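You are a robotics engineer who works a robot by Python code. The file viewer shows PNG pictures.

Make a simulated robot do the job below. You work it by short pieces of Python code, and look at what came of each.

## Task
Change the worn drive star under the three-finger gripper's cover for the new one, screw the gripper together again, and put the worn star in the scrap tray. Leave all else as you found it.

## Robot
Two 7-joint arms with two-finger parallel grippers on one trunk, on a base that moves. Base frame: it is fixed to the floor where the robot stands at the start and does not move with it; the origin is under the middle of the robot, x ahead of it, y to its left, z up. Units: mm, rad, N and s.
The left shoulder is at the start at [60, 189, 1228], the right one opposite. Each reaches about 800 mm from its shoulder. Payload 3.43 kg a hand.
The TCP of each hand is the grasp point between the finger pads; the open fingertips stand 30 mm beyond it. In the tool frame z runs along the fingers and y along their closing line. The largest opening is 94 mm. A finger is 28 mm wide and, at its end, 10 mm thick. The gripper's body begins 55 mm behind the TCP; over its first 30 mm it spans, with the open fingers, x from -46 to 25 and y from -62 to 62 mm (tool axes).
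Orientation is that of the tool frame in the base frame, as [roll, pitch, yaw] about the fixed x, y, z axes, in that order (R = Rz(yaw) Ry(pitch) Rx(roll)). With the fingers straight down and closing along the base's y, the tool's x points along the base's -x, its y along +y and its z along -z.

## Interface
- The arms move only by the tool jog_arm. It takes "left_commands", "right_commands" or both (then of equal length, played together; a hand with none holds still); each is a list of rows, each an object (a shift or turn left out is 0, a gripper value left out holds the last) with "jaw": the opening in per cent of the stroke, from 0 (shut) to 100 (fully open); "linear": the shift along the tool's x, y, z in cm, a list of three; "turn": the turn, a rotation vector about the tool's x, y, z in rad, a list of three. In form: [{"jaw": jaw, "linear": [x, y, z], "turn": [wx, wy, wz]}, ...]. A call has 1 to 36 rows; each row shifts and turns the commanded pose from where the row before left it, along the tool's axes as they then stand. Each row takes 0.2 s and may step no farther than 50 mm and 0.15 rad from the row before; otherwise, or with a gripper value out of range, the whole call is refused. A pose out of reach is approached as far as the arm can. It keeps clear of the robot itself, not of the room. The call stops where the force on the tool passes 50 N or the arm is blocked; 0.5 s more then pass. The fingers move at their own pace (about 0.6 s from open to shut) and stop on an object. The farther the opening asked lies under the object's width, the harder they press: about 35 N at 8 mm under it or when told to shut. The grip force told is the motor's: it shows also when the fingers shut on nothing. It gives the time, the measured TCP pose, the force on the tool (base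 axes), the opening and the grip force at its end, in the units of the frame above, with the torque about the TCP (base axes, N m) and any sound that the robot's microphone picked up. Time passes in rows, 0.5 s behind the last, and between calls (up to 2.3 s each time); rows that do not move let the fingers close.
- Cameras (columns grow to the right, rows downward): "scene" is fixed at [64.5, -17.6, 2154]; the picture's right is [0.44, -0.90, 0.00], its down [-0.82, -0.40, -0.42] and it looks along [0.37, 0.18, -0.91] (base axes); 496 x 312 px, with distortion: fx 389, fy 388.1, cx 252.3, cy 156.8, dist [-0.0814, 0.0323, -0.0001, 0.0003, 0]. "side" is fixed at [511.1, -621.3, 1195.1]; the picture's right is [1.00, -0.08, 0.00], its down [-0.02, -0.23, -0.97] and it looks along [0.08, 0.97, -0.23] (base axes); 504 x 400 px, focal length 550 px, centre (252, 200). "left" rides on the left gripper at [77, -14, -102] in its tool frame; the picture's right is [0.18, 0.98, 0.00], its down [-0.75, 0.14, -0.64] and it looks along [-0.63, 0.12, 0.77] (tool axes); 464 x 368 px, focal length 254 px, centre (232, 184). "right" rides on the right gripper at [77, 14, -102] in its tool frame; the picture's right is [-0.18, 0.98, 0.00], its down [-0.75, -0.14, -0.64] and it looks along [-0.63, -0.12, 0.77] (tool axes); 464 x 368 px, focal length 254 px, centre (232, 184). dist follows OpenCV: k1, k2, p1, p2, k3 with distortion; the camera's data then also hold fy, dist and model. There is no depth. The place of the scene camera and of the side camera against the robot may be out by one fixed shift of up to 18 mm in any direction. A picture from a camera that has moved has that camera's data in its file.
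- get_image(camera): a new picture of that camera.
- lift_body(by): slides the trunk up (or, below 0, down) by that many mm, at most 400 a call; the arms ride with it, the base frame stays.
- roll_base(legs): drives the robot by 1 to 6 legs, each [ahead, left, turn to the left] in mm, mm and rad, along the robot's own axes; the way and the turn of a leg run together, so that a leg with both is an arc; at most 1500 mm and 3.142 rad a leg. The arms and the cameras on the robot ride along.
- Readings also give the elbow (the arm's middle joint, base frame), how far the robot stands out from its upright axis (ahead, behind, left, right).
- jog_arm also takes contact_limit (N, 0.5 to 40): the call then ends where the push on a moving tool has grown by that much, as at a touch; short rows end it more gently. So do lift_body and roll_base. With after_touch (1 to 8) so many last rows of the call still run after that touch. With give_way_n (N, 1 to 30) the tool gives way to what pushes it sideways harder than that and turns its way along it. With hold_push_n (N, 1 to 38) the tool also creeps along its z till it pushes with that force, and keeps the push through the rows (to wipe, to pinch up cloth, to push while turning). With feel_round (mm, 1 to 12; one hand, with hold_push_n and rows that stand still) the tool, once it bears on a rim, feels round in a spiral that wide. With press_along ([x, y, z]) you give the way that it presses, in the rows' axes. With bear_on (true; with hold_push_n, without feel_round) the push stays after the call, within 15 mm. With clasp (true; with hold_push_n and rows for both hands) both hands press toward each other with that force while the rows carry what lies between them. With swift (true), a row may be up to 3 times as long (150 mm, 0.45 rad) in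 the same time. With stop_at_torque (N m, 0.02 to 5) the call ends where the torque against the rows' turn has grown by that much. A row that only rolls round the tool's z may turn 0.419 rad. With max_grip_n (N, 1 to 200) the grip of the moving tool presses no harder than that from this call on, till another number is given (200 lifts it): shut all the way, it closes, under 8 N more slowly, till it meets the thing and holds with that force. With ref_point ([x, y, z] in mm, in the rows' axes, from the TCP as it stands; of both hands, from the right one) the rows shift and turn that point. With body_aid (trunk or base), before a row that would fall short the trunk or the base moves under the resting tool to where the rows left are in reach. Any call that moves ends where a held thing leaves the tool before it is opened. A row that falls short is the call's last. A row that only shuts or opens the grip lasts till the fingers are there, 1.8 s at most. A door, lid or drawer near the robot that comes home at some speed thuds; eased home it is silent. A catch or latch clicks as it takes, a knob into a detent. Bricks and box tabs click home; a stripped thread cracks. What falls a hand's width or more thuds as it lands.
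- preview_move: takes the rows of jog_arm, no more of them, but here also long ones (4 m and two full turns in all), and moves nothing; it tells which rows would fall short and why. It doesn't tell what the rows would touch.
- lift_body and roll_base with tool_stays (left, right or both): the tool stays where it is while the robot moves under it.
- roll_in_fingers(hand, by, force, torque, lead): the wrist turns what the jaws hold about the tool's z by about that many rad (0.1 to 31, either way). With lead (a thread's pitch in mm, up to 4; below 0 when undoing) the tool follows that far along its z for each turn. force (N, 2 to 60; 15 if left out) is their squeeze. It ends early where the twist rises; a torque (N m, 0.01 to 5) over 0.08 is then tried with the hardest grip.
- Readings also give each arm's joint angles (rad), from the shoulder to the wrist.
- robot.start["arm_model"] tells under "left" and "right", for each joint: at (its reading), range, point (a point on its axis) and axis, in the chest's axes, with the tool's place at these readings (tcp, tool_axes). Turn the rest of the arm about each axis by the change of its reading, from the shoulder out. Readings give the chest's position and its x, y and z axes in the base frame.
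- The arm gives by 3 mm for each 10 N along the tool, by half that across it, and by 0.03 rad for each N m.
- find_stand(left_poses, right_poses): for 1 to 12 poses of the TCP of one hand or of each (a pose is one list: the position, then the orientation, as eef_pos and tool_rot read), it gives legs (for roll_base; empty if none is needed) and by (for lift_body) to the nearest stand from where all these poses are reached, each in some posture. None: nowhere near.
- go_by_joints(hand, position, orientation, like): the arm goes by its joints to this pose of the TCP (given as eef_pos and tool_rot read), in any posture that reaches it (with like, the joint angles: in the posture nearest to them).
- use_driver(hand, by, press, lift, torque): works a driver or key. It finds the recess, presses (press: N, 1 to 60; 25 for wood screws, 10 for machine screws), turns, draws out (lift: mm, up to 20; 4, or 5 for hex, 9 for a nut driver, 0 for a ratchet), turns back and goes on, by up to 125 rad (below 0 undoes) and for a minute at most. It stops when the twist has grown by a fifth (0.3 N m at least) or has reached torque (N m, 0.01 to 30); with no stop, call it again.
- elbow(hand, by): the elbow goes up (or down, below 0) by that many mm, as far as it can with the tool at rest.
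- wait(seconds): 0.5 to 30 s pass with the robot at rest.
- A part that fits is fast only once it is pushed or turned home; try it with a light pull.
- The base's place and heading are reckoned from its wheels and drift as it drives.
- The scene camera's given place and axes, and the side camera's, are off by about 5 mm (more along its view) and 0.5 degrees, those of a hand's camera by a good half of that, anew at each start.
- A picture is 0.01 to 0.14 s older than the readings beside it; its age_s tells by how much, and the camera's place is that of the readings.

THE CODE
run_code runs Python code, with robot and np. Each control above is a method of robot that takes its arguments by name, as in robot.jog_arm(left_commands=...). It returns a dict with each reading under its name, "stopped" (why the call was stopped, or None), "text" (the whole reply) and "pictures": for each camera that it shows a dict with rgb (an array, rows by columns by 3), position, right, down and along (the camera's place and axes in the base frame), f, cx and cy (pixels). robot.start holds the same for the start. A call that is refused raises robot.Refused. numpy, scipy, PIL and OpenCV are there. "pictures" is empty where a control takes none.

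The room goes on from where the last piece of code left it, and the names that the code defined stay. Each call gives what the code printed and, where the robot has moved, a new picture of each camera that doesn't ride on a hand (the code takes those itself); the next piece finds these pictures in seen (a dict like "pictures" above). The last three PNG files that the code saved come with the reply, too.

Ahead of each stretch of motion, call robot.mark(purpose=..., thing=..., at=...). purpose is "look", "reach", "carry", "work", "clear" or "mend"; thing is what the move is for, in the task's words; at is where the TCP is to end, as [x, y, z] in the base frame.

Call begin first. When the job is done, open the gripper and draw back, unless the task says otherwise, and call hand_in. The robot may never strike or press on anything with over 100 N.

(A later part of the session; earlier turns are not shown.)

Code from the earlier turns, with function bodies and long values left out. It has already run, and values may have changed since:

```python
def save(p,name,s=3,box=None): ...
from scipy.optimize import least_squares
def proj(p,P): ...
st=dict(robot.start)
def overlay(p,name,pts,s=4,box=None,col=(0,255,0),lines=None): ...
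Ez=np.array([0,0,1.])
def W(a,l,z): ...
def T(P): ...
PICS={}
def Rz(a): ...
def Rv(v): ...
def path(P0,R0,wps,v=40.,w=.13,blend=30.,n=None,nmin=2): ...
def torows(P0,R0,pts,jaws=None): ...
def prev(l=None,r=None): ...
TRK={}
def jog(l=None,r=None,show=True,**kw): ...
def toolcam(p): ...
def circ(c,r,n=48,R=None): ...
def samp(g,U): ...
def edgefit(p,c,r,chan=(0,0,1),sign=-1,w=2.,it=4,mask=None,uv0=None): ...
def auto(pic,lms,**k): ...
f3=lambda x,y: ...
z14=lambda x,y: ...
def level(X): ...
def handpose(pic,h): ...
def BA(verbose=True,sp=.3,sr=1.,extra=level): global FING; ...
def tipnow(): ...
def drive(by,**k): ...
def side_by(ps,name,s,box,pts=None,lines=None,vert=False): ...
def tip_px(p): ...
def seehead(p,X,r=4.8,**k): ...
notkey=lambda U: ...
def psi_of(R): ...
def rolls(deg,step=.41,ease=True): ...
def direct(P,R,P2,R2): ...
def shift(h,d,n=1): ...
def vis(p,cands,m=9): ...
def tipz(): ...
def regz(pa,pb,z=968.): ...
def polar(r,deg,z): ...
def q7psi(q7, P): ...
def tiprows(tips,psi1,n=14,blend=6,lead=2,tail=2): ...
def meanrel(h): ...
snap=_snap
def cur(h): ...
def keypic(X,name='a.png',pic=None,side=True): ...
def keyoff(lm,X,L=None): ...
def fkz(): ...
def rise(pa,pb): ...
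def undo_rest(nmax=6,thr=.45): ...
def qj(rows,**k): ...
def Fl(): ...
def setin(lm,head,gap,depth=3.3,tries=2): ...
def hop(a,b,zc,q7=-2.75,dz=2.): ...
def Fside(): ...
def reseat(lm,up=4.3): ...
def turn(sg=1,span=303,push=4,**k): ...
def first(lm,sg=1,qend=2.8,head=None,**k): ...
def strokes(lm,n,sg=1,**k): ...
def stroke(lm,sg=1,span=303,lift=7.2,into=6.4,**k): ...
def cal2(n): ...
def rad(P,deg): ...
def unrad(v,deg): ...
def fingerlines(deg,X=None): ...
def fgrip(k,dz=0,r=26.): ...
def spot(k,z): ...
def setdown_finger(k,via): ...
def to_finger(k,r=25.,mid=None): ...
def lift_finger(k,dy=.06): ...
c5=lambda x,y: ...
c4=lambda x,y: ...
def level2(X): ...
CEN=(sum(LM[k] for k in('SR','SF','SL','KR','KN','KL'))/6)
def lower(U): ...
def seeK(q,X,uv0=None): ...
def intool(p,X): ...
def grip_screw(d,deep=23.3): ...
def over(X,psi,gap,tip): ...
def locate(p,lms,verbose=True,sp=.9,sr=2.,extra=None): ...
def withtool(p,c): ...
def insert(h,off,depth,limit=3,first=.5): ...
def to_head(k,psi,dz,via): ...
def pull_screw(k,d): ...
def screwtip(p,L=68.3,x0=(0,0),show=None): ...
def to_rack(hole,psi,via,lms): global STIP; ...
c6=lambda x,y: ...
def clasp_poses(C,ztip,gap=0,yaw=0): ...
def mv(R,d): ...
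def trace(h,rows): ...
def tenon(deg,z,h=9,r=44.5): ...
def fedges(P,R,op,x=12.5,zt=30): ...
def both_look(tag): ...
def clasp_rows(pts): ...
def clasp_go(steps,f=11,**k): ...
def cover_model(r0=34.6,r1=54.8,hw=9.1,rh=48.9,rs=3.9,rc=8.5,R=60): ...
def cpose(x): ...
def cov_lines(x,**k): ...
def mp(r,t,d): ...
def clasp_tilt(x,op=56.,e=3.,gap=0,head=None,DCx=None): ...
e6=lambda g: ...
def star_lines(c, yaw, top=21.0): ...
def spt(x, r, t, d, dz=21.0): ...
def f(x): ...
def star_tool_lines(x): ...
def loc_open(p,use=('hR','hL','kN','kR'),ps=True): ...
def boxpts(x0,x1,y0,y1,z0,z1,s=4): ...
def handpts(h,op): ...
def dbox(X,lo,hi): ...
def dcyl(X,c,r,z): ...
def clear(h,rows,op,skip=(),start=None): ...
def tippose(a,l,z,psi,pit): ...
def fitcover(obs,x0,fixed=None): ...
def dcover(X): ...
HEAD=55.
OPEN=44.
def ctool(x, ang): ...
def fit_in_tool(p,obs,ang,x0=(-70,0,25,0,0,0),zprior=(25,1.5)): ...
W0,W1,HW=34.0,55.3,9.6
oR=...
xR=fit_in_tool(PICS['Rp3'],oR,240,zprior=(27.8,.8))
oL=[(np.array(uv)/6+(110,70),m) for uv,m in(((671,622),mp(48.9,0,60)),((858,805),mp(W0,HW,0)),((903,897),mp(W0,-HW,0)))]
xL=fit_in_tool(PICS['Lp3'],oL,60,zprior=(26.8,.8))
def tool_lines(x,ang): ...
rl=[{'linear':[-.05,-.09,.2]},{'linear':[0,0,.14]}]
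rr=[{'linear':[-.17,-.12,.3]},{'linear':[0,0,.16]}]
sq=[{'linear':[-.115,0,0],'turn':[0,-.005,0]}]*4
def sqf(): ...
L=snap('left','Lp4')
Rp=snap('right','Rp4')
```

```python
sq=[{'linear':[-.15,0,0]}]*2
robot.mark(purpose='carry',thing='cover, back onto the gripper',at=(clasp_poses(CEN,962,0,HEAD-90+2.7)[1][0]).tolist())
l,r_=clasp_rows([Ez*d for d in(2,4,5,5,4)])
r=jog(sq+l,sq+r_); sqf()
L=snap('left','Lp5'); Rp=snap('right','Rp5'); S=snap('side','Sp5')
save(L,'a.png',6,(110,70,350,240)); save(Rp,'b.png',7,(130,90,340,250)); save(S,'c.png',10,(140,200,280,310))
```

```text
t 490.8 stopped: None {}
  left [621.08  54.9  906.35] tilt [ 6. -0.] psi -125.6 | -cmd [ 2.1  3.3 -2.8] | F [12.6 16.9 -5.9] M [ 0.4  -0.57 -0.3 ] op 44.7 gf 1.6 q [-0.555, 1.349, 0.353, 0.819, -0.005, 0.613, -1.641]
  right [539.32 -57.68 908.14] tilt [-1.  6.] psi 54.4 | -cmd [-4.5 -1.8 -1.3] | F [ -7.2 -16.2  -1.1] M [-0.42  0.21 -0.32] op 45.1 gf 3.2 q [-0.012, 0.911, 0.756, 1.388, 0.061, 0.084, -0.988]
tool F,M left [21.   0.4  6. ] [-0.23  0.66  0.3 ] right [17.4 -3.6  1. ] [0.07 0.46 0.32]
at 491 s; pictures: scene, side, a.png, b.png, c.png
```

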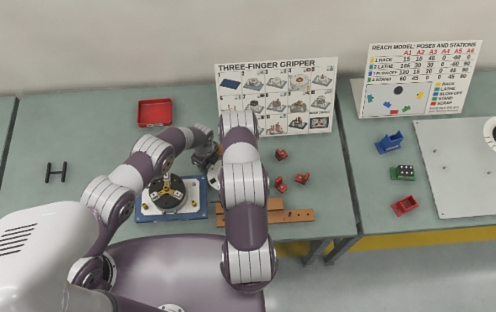

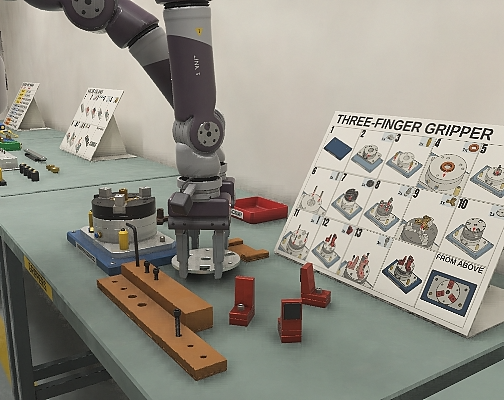

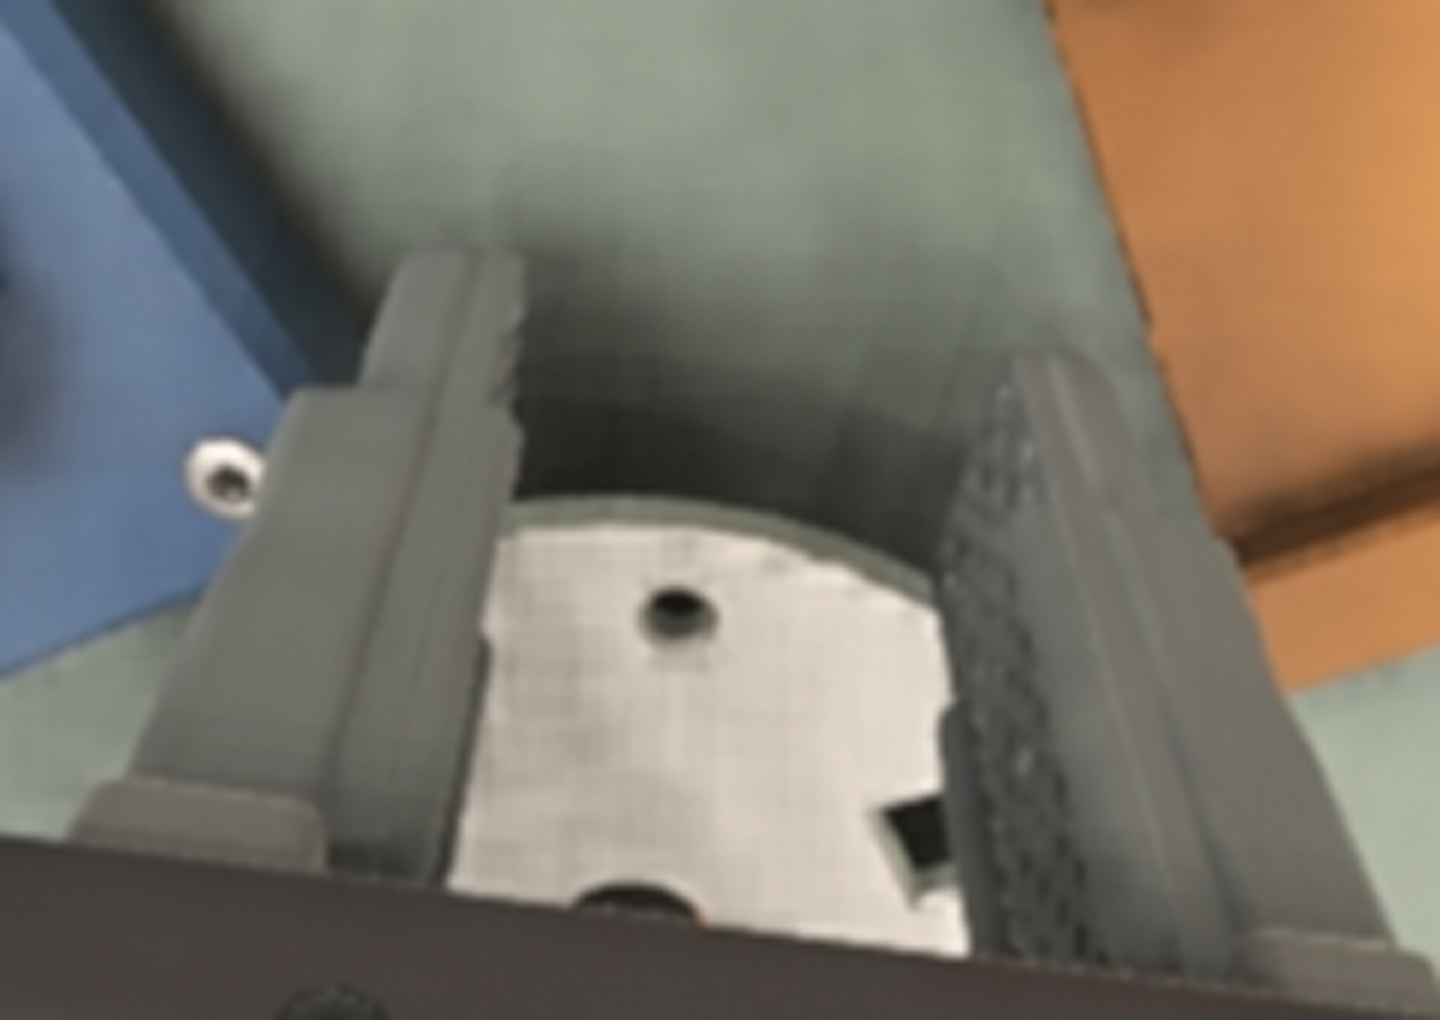

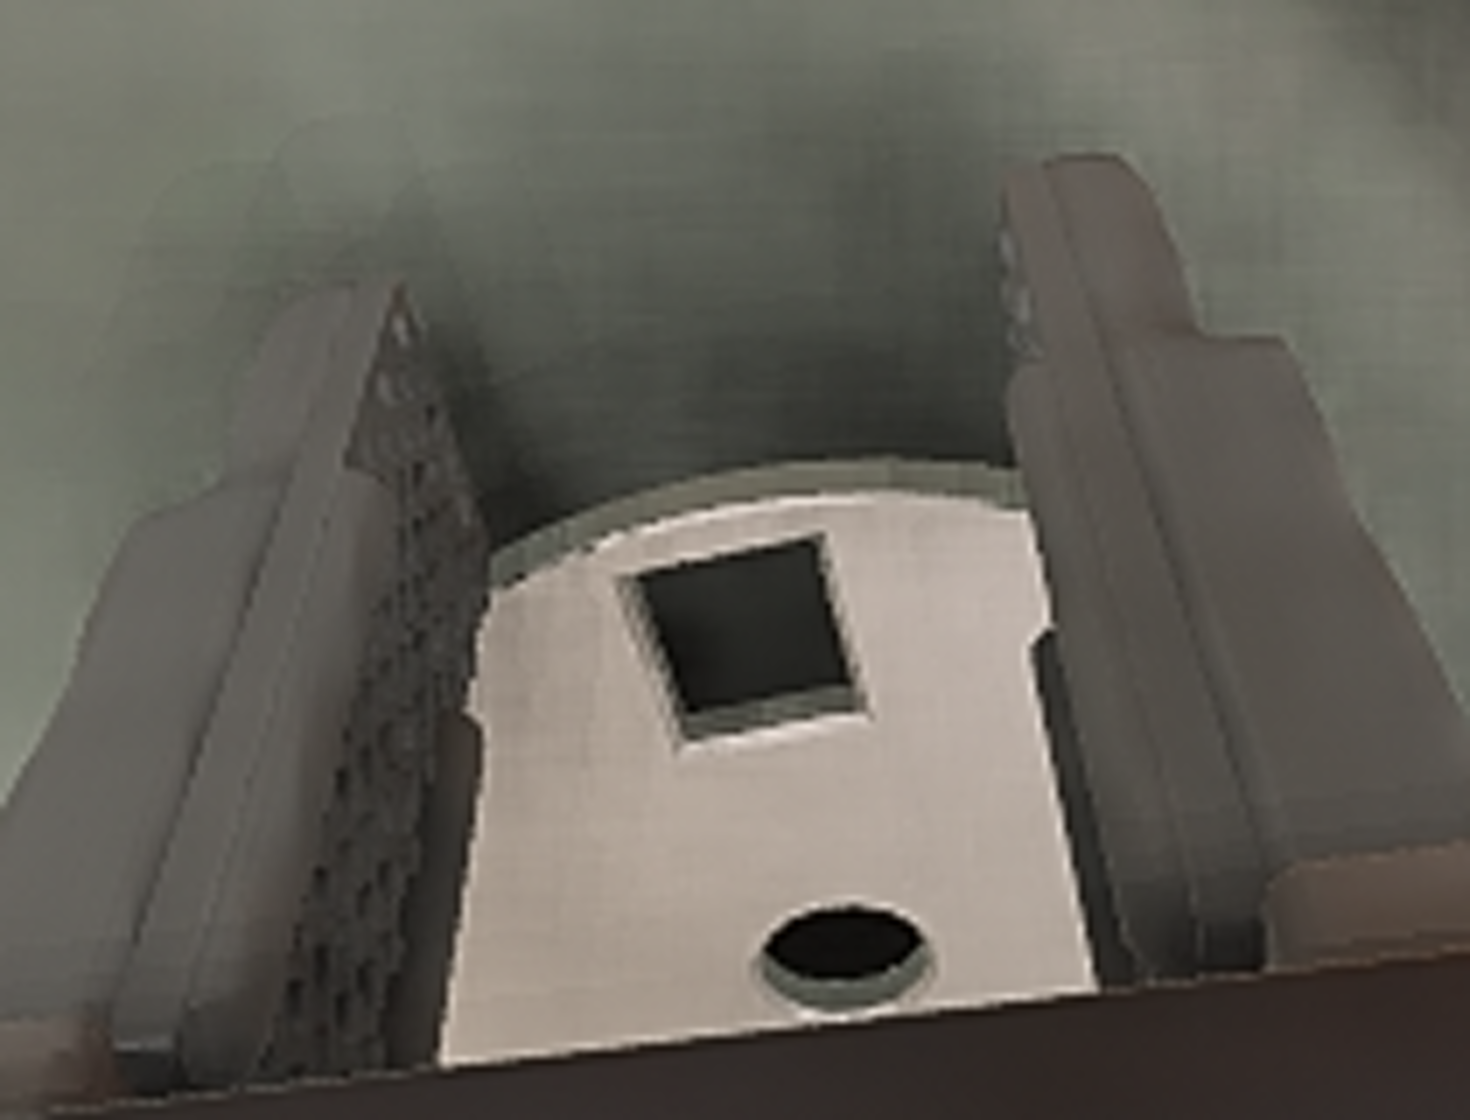

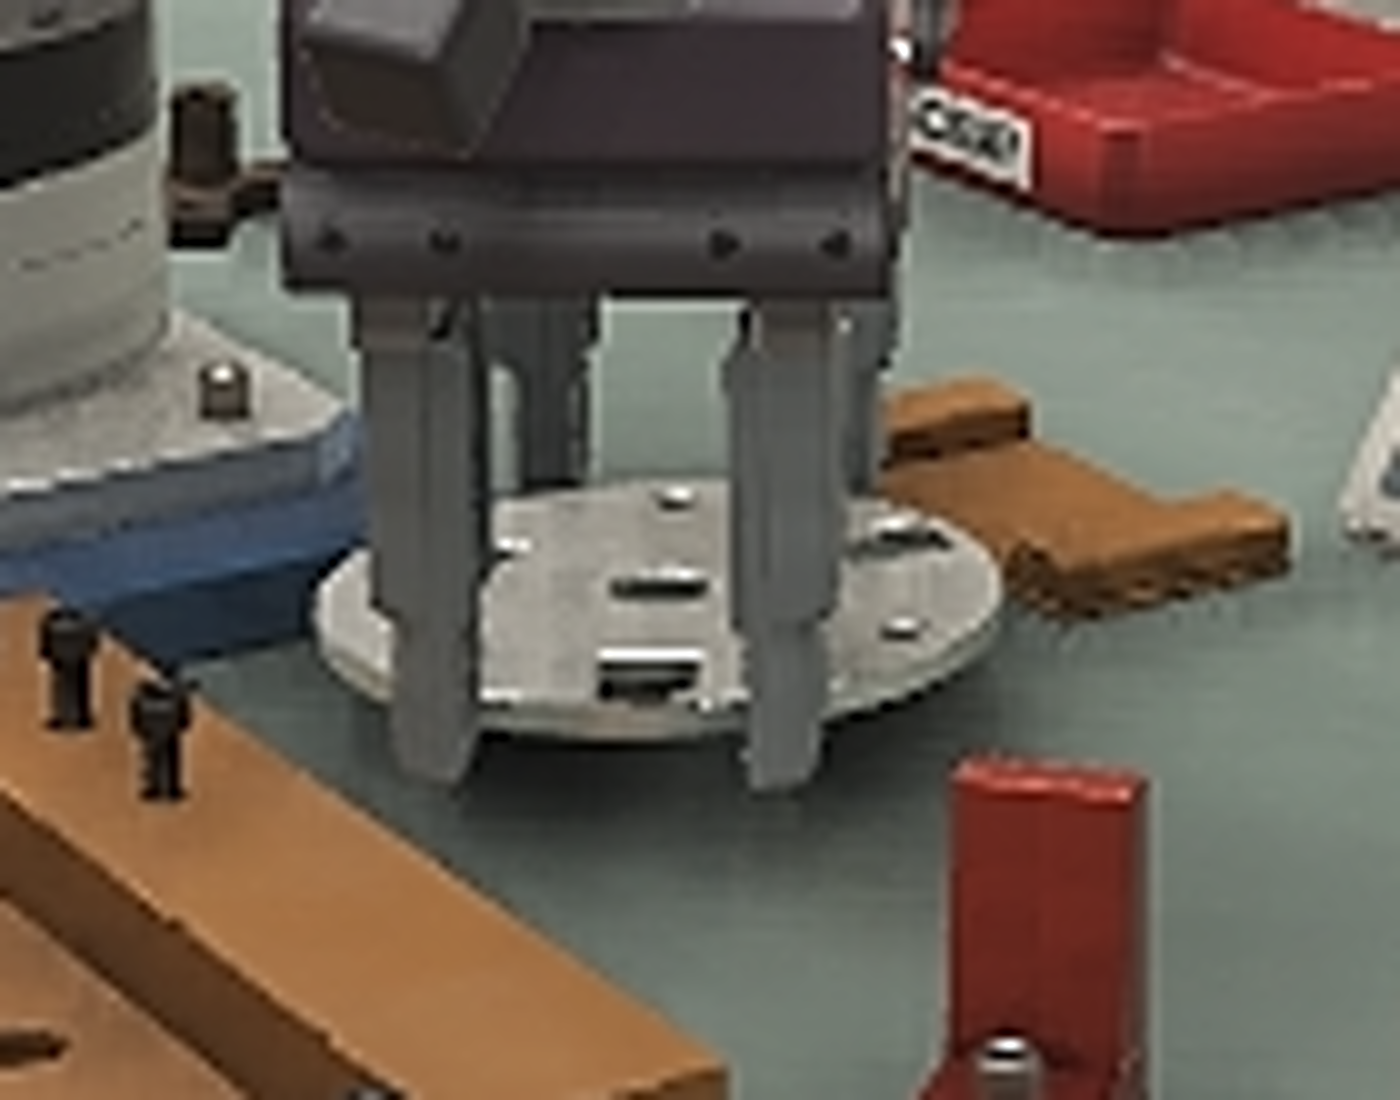

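```python
l,r_=clasp_rows([W(1.5,-.3,1),W(.7,0,4),W(0,0,6),W(0,0,7),W(0,0,7),W(0,0,4)])
r=jog(l,r_); sqf()
L=snap('left','Lp6'); Rp=snap('right','Rp6')
save(L,'a.png',6,(110,70,350,240)); save(Rp,'b.png',7,(130,90,340,250))
```

```text
t 492.4 stopped: None {}
  left [622.49  54.77 938.05] tilt [-3.  0.] psi -125.2 | -cmd [ 0.8  2.6 -0.2] | F [ 8.1 14.5 -1.4] M [ 0.41 -0.31 -0.07] op 44.5 gf 2.3 q [-0.55, 1.251, 0.367, 0.883, 0.002, 0.641, -1.648]
  right [541.97 -57.86 937.39] tilt [-3.  5.] psi 54.7 | -cmd [-3.2 -1.4 -0.9] | F [ -8.9 -14.9   0.1] M [-0.36  0.3  -0.12] op 45.1 gf 3.2 q [-0.012, 0.813, 0.757, 1.445, 0.04, 0.126, -0.974]
tool F,M left [16.5 -1.7  1.4] [-0.02  0.51  0.07] right [17.4 -1.3 -0.1] [-0.03  0.46  0.12]
at 492 s; pictures: scene, side, a.png, b.png
```

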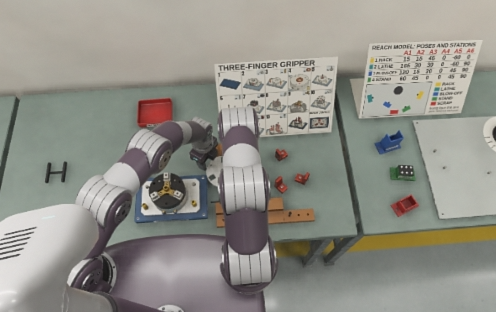

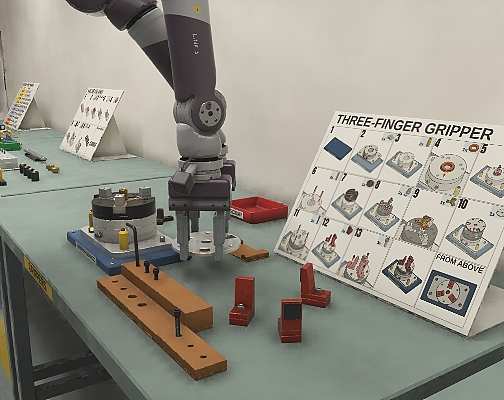

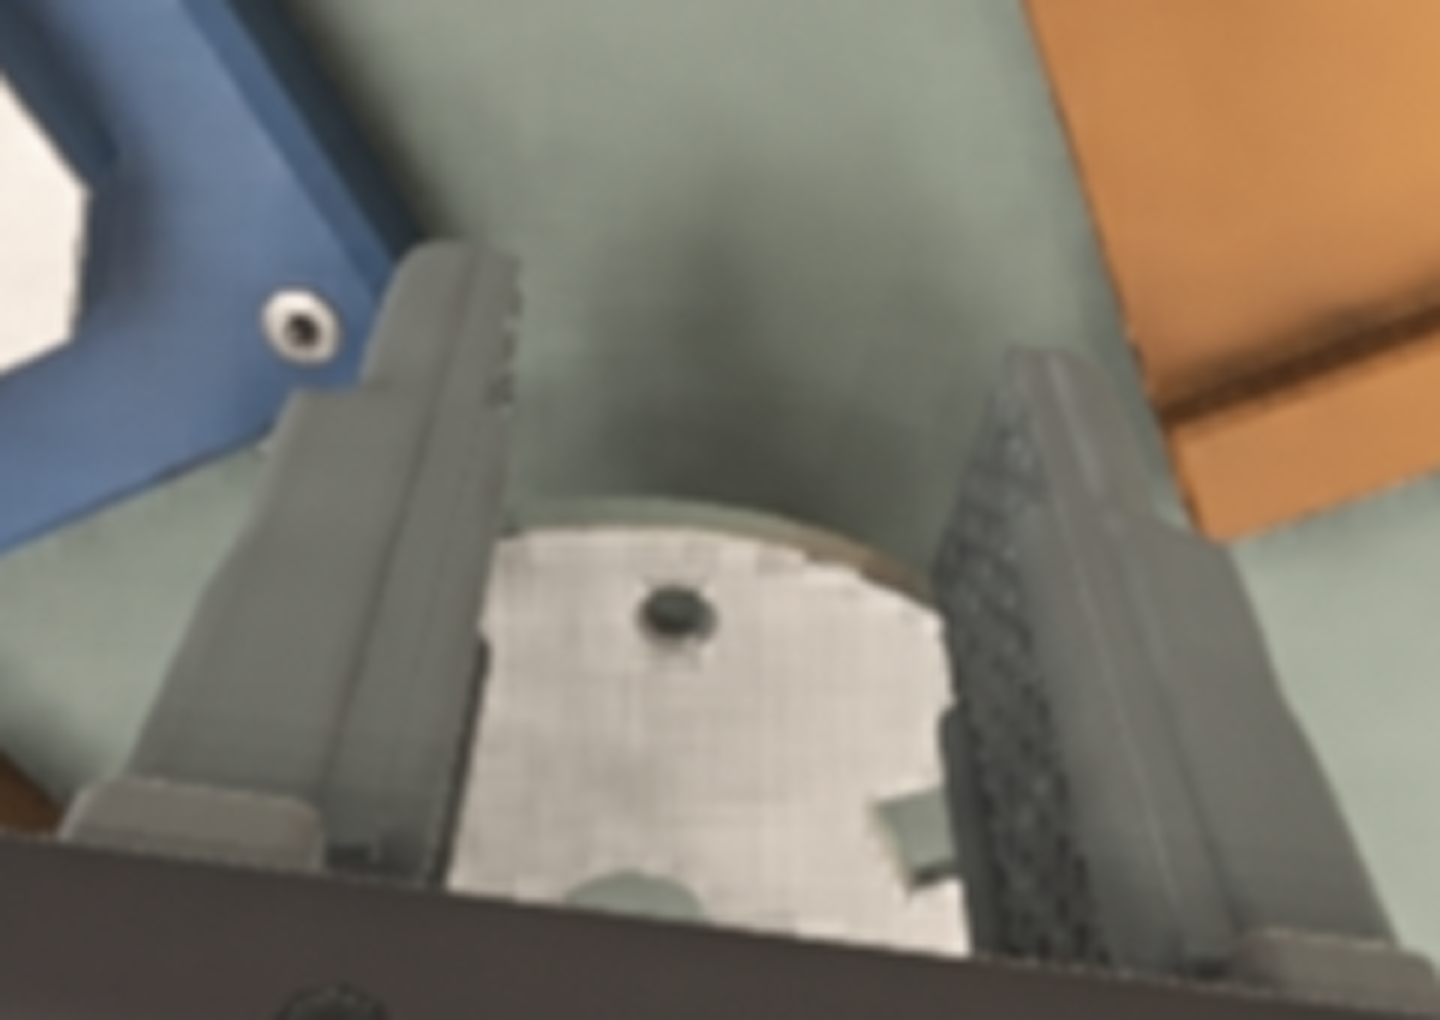

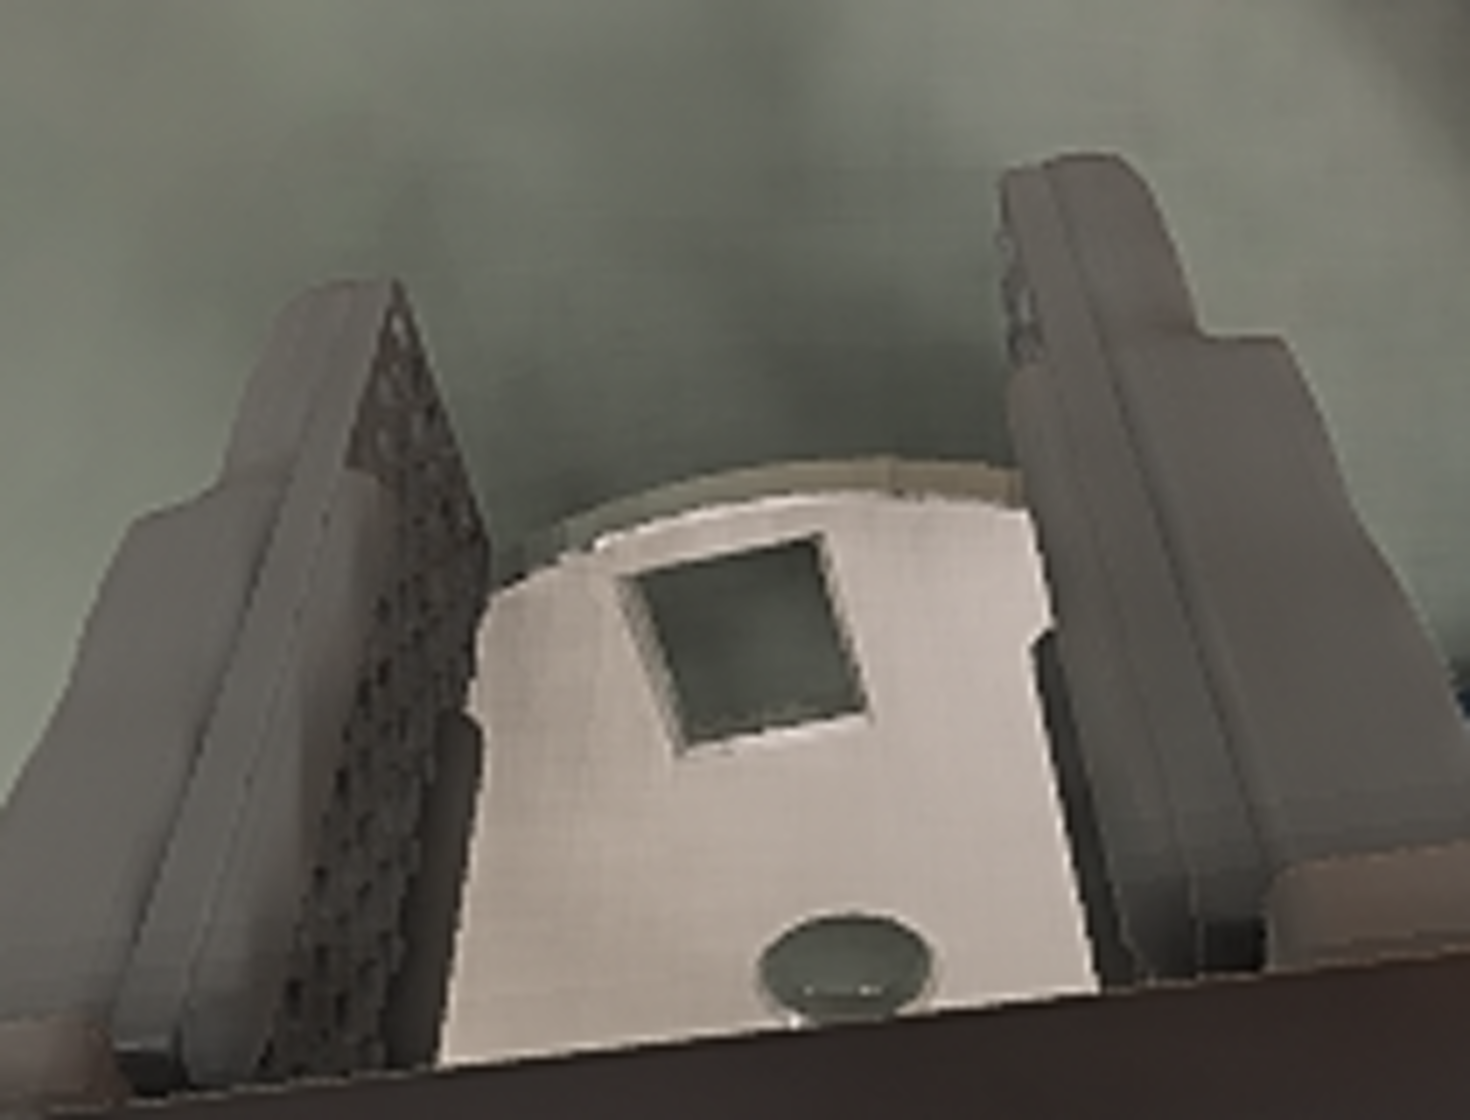

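```python
def rigid_rows(c0,wps,yaw=0.,v=8.,blend=40,n=None,extra=0.,tilt=None):
    """both hands carry the cover's centre c0 along the points, turning it by yaw (deg)"""
    pts=path(c0,np.eye(3),[(w,) for w in wps],v=v,blend=blend,n=n); out=[]
    L_=np.cumsum([np.linalg.norm(b[0]-a[0]) for a,b in zip([(c0,)]+pts,pts)]); L_=L_/L_[-1] if L_[-1]>1e-6 else np.arange(1,len(pts)+1)/len(pts)
    for h in('left','right'):
        P,R=TRK[h]['cmd']; ps=[]
        for i,(q,u) in enumerate(zip(pts,L_)):
            M=Rz(np.radians(yaw*u))
            if tilt is not None: M=Rv(np.array(tilt)*u)@M
            ps.append((q[0]+M@(P-c0-R[:,0]*extra*min(1,(i+1)/2)),M@R,0))
        out.append(torows(P,R,ps))
    return out
def cmid(): return (cur('left')[0]+cur('right')[0])/2-27*Ez
c0=cmid(); print(T(c0))
l,r_=rigid_rows(c0,[W(570,28,996),W(553,71,996)],yaw=1.3,extra=1.)
print(len(l)); clear('left',l,OPEN,skip=('cover',)); clear('right',r_,OPEN,skip=('cover',)); _=prev(l,r_)
r=jog(l,r_); sqf()
L=snap('left','Lp7'); Rp=snap('right','Rp7')
save(L,'a.png',6,(110,70,350,240)); save(Rp,'b.png',7,(130,90,340,250))
```

```text
[582.23  -1.54 910.72]
19
left {('tip', 'tenons'): (20.6, 18)}
right {}
19 19 every row is in reach
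t 496.5 stopped: None {}
  left [ 590.84  127.09 1022.87] tilt [ 4. -2.] psi -124.1 | -cmd [-0.2  1.8 -0.4] | F [ 8.9 16.2 -1.2] M [ 0.39 -0.32 -0.18] op 45.0 gf 3.4 q [-0.447, 0.782, 0.552, 1.307, 0.0, 0.494, -1.728]
  right [ 513.1    11.48 1022.97] tilt [-11.   5.] psi 55.9 | -cmd [-3.7 -4.2 -0.4] | F [ -9.2 -16.    0.2] M [-0.37  0.3  -0.1 ] op 44.9 gf 2.9 q [-0.23, 0.51, 0.745, 1.695, 0.035, 0.199, -0.77]
tool F,M left [18.4 -1.8  1.2] [-0.05  0.5   0.18] right [18.4 -1.4 -0.2] [-0.04  0.47  0.11]
at 497 s; pictures: scene, side, a.png, b.png
```

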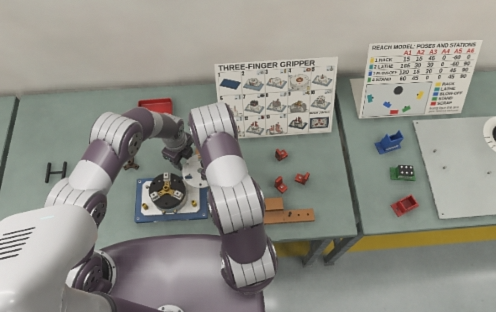

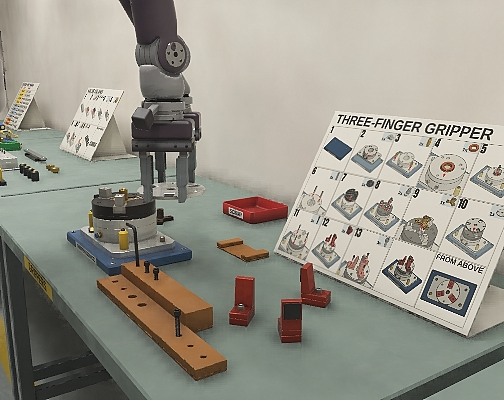

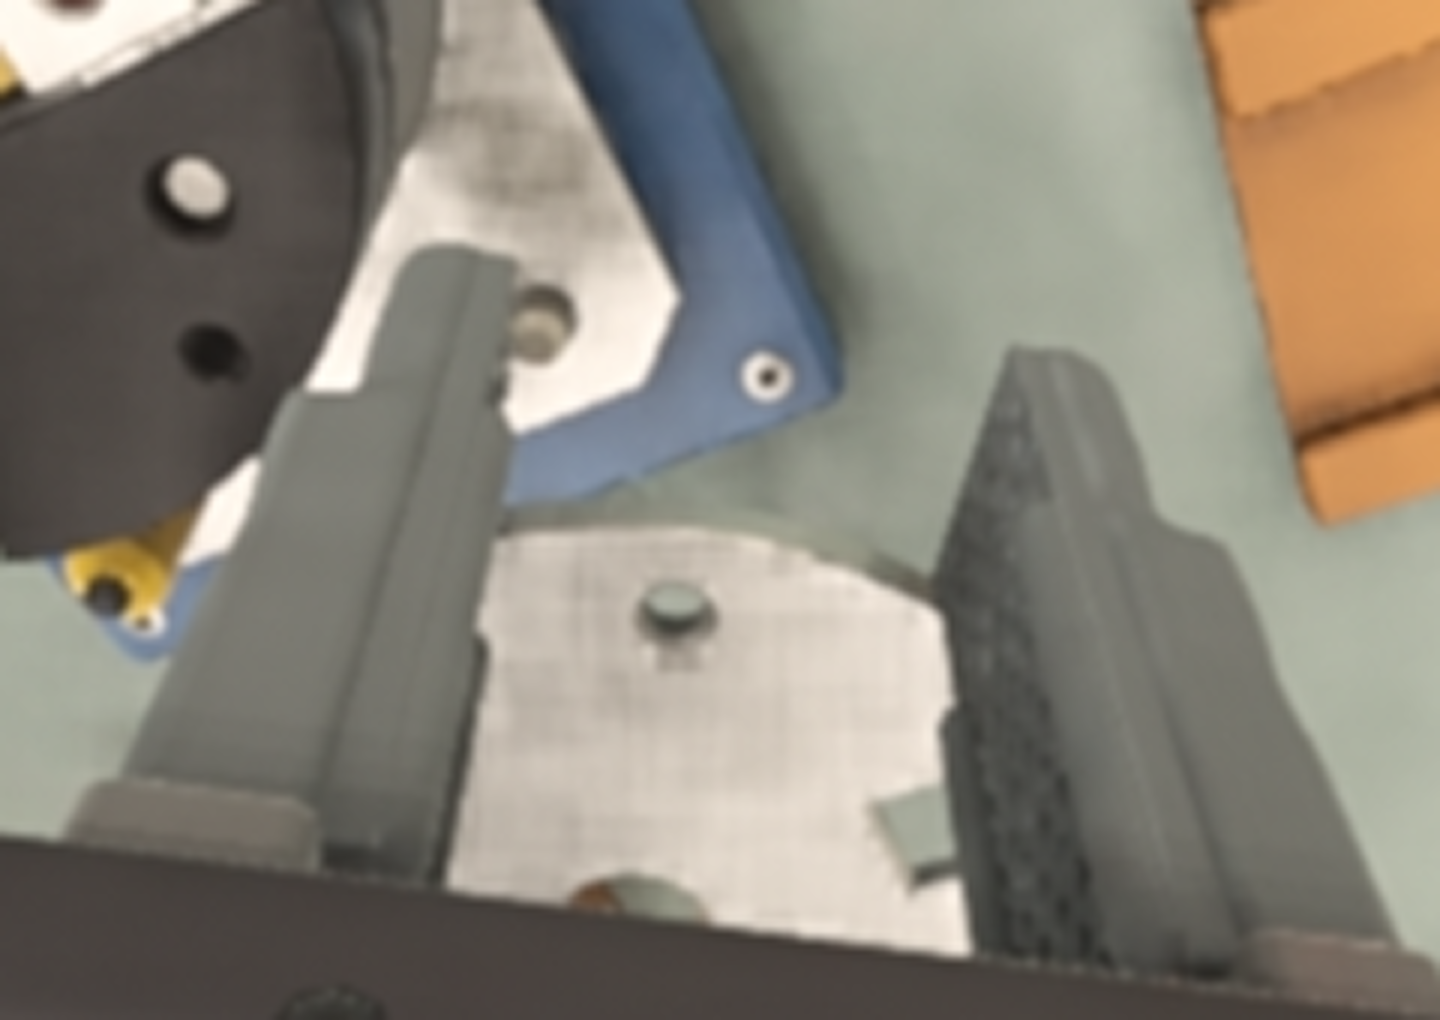

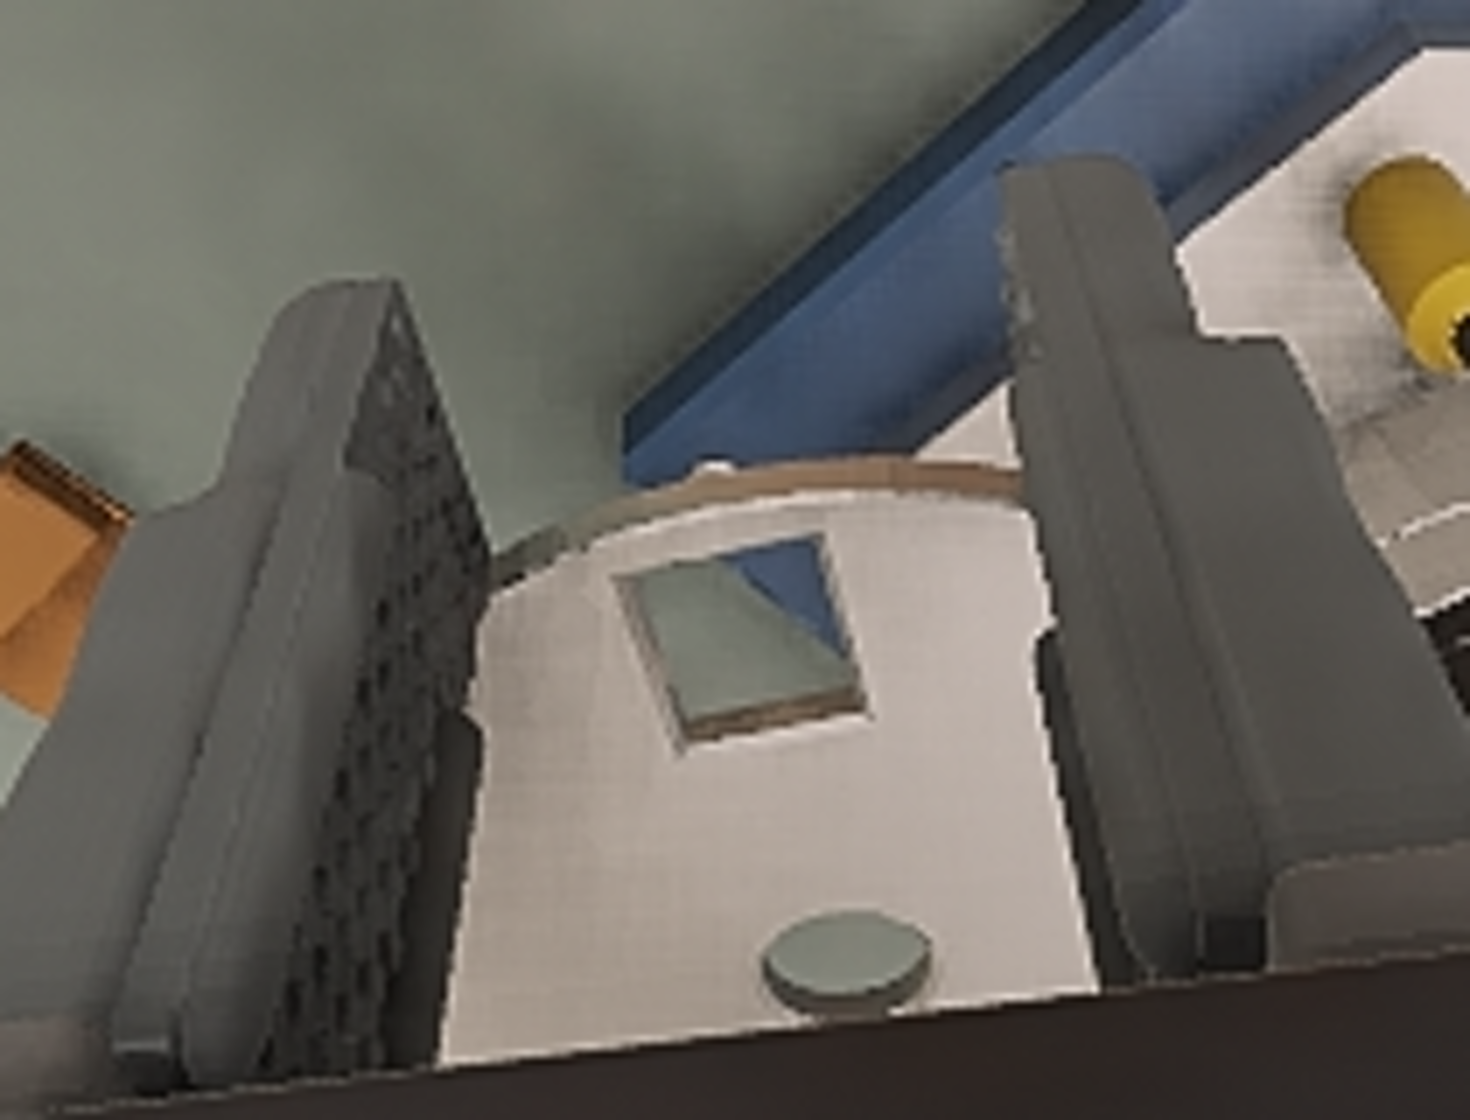

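```python
c0=cmid(); print(T(c0))
l,r_=rigid_rows(c0,[np.r_[CEN[:2],995]+W(4,-10,0),np.r_[CEN[:2],988.5]],yaw=1.6,blend=10)
print(len(l)); clear('left',l,OPEN,skip=('cover',)); clear('right',r_,OPEN,skip=('cover',)); _=prev(l,r_)
r=jog(l,r_); sqf()
L=snap('left','Lp8'); Rp=snap('right','Rp8'); S=snap('side','Sp8')
save(L,'a.png',3); save(Rp,'b.png',3); save(S,'c.png',12,(65,150,185,250))
```

```text
[551.97  69.28 995.92]
18
left {('tip', 'tenons'): (6.8, 17), ('tip', 'body'): (23.5, 17)}
right {('tip', 'tenons'): (5.6, 17), ('tip', 'body'): (23.6, 17)}
18 18 every row is in reach
t 500.6 stopped: None {}
  left [ 544.53  244.56 1014.77] tilt [ -1. -10.] psi -122.5 | -cmd [ 0.3  1.8 -1. ] | F [ 6.  13.6 -0.8] M [ 0.29 -0.27 -0.12] op 45.0 gf 3.4 q [-0.197, 0.588, 0.719, 1.569, 0.035, 0.264, -1.984]
  right [ 470.57  128.   1016.02] tilt [-8. -3.] psi 57.4 | -cmd [-1.5 -1.8  0.1] | F [ -5.9 -13.5  -0.5] M [-0.3   0.33 -0.11] op 44.9 gf 3.3 q [-0.609, 0.559, 0.721, 1.665, 0.007, 0.206, -0.391]
tool F,M left [14.7 -2.3  0.7] [-0.07  0.39  0.12] right [14.6 -2.3  0.6] [-0.12  0.43  0.11]
at 501 s; pictures: scene, side, a.png, b.png, c.png
```

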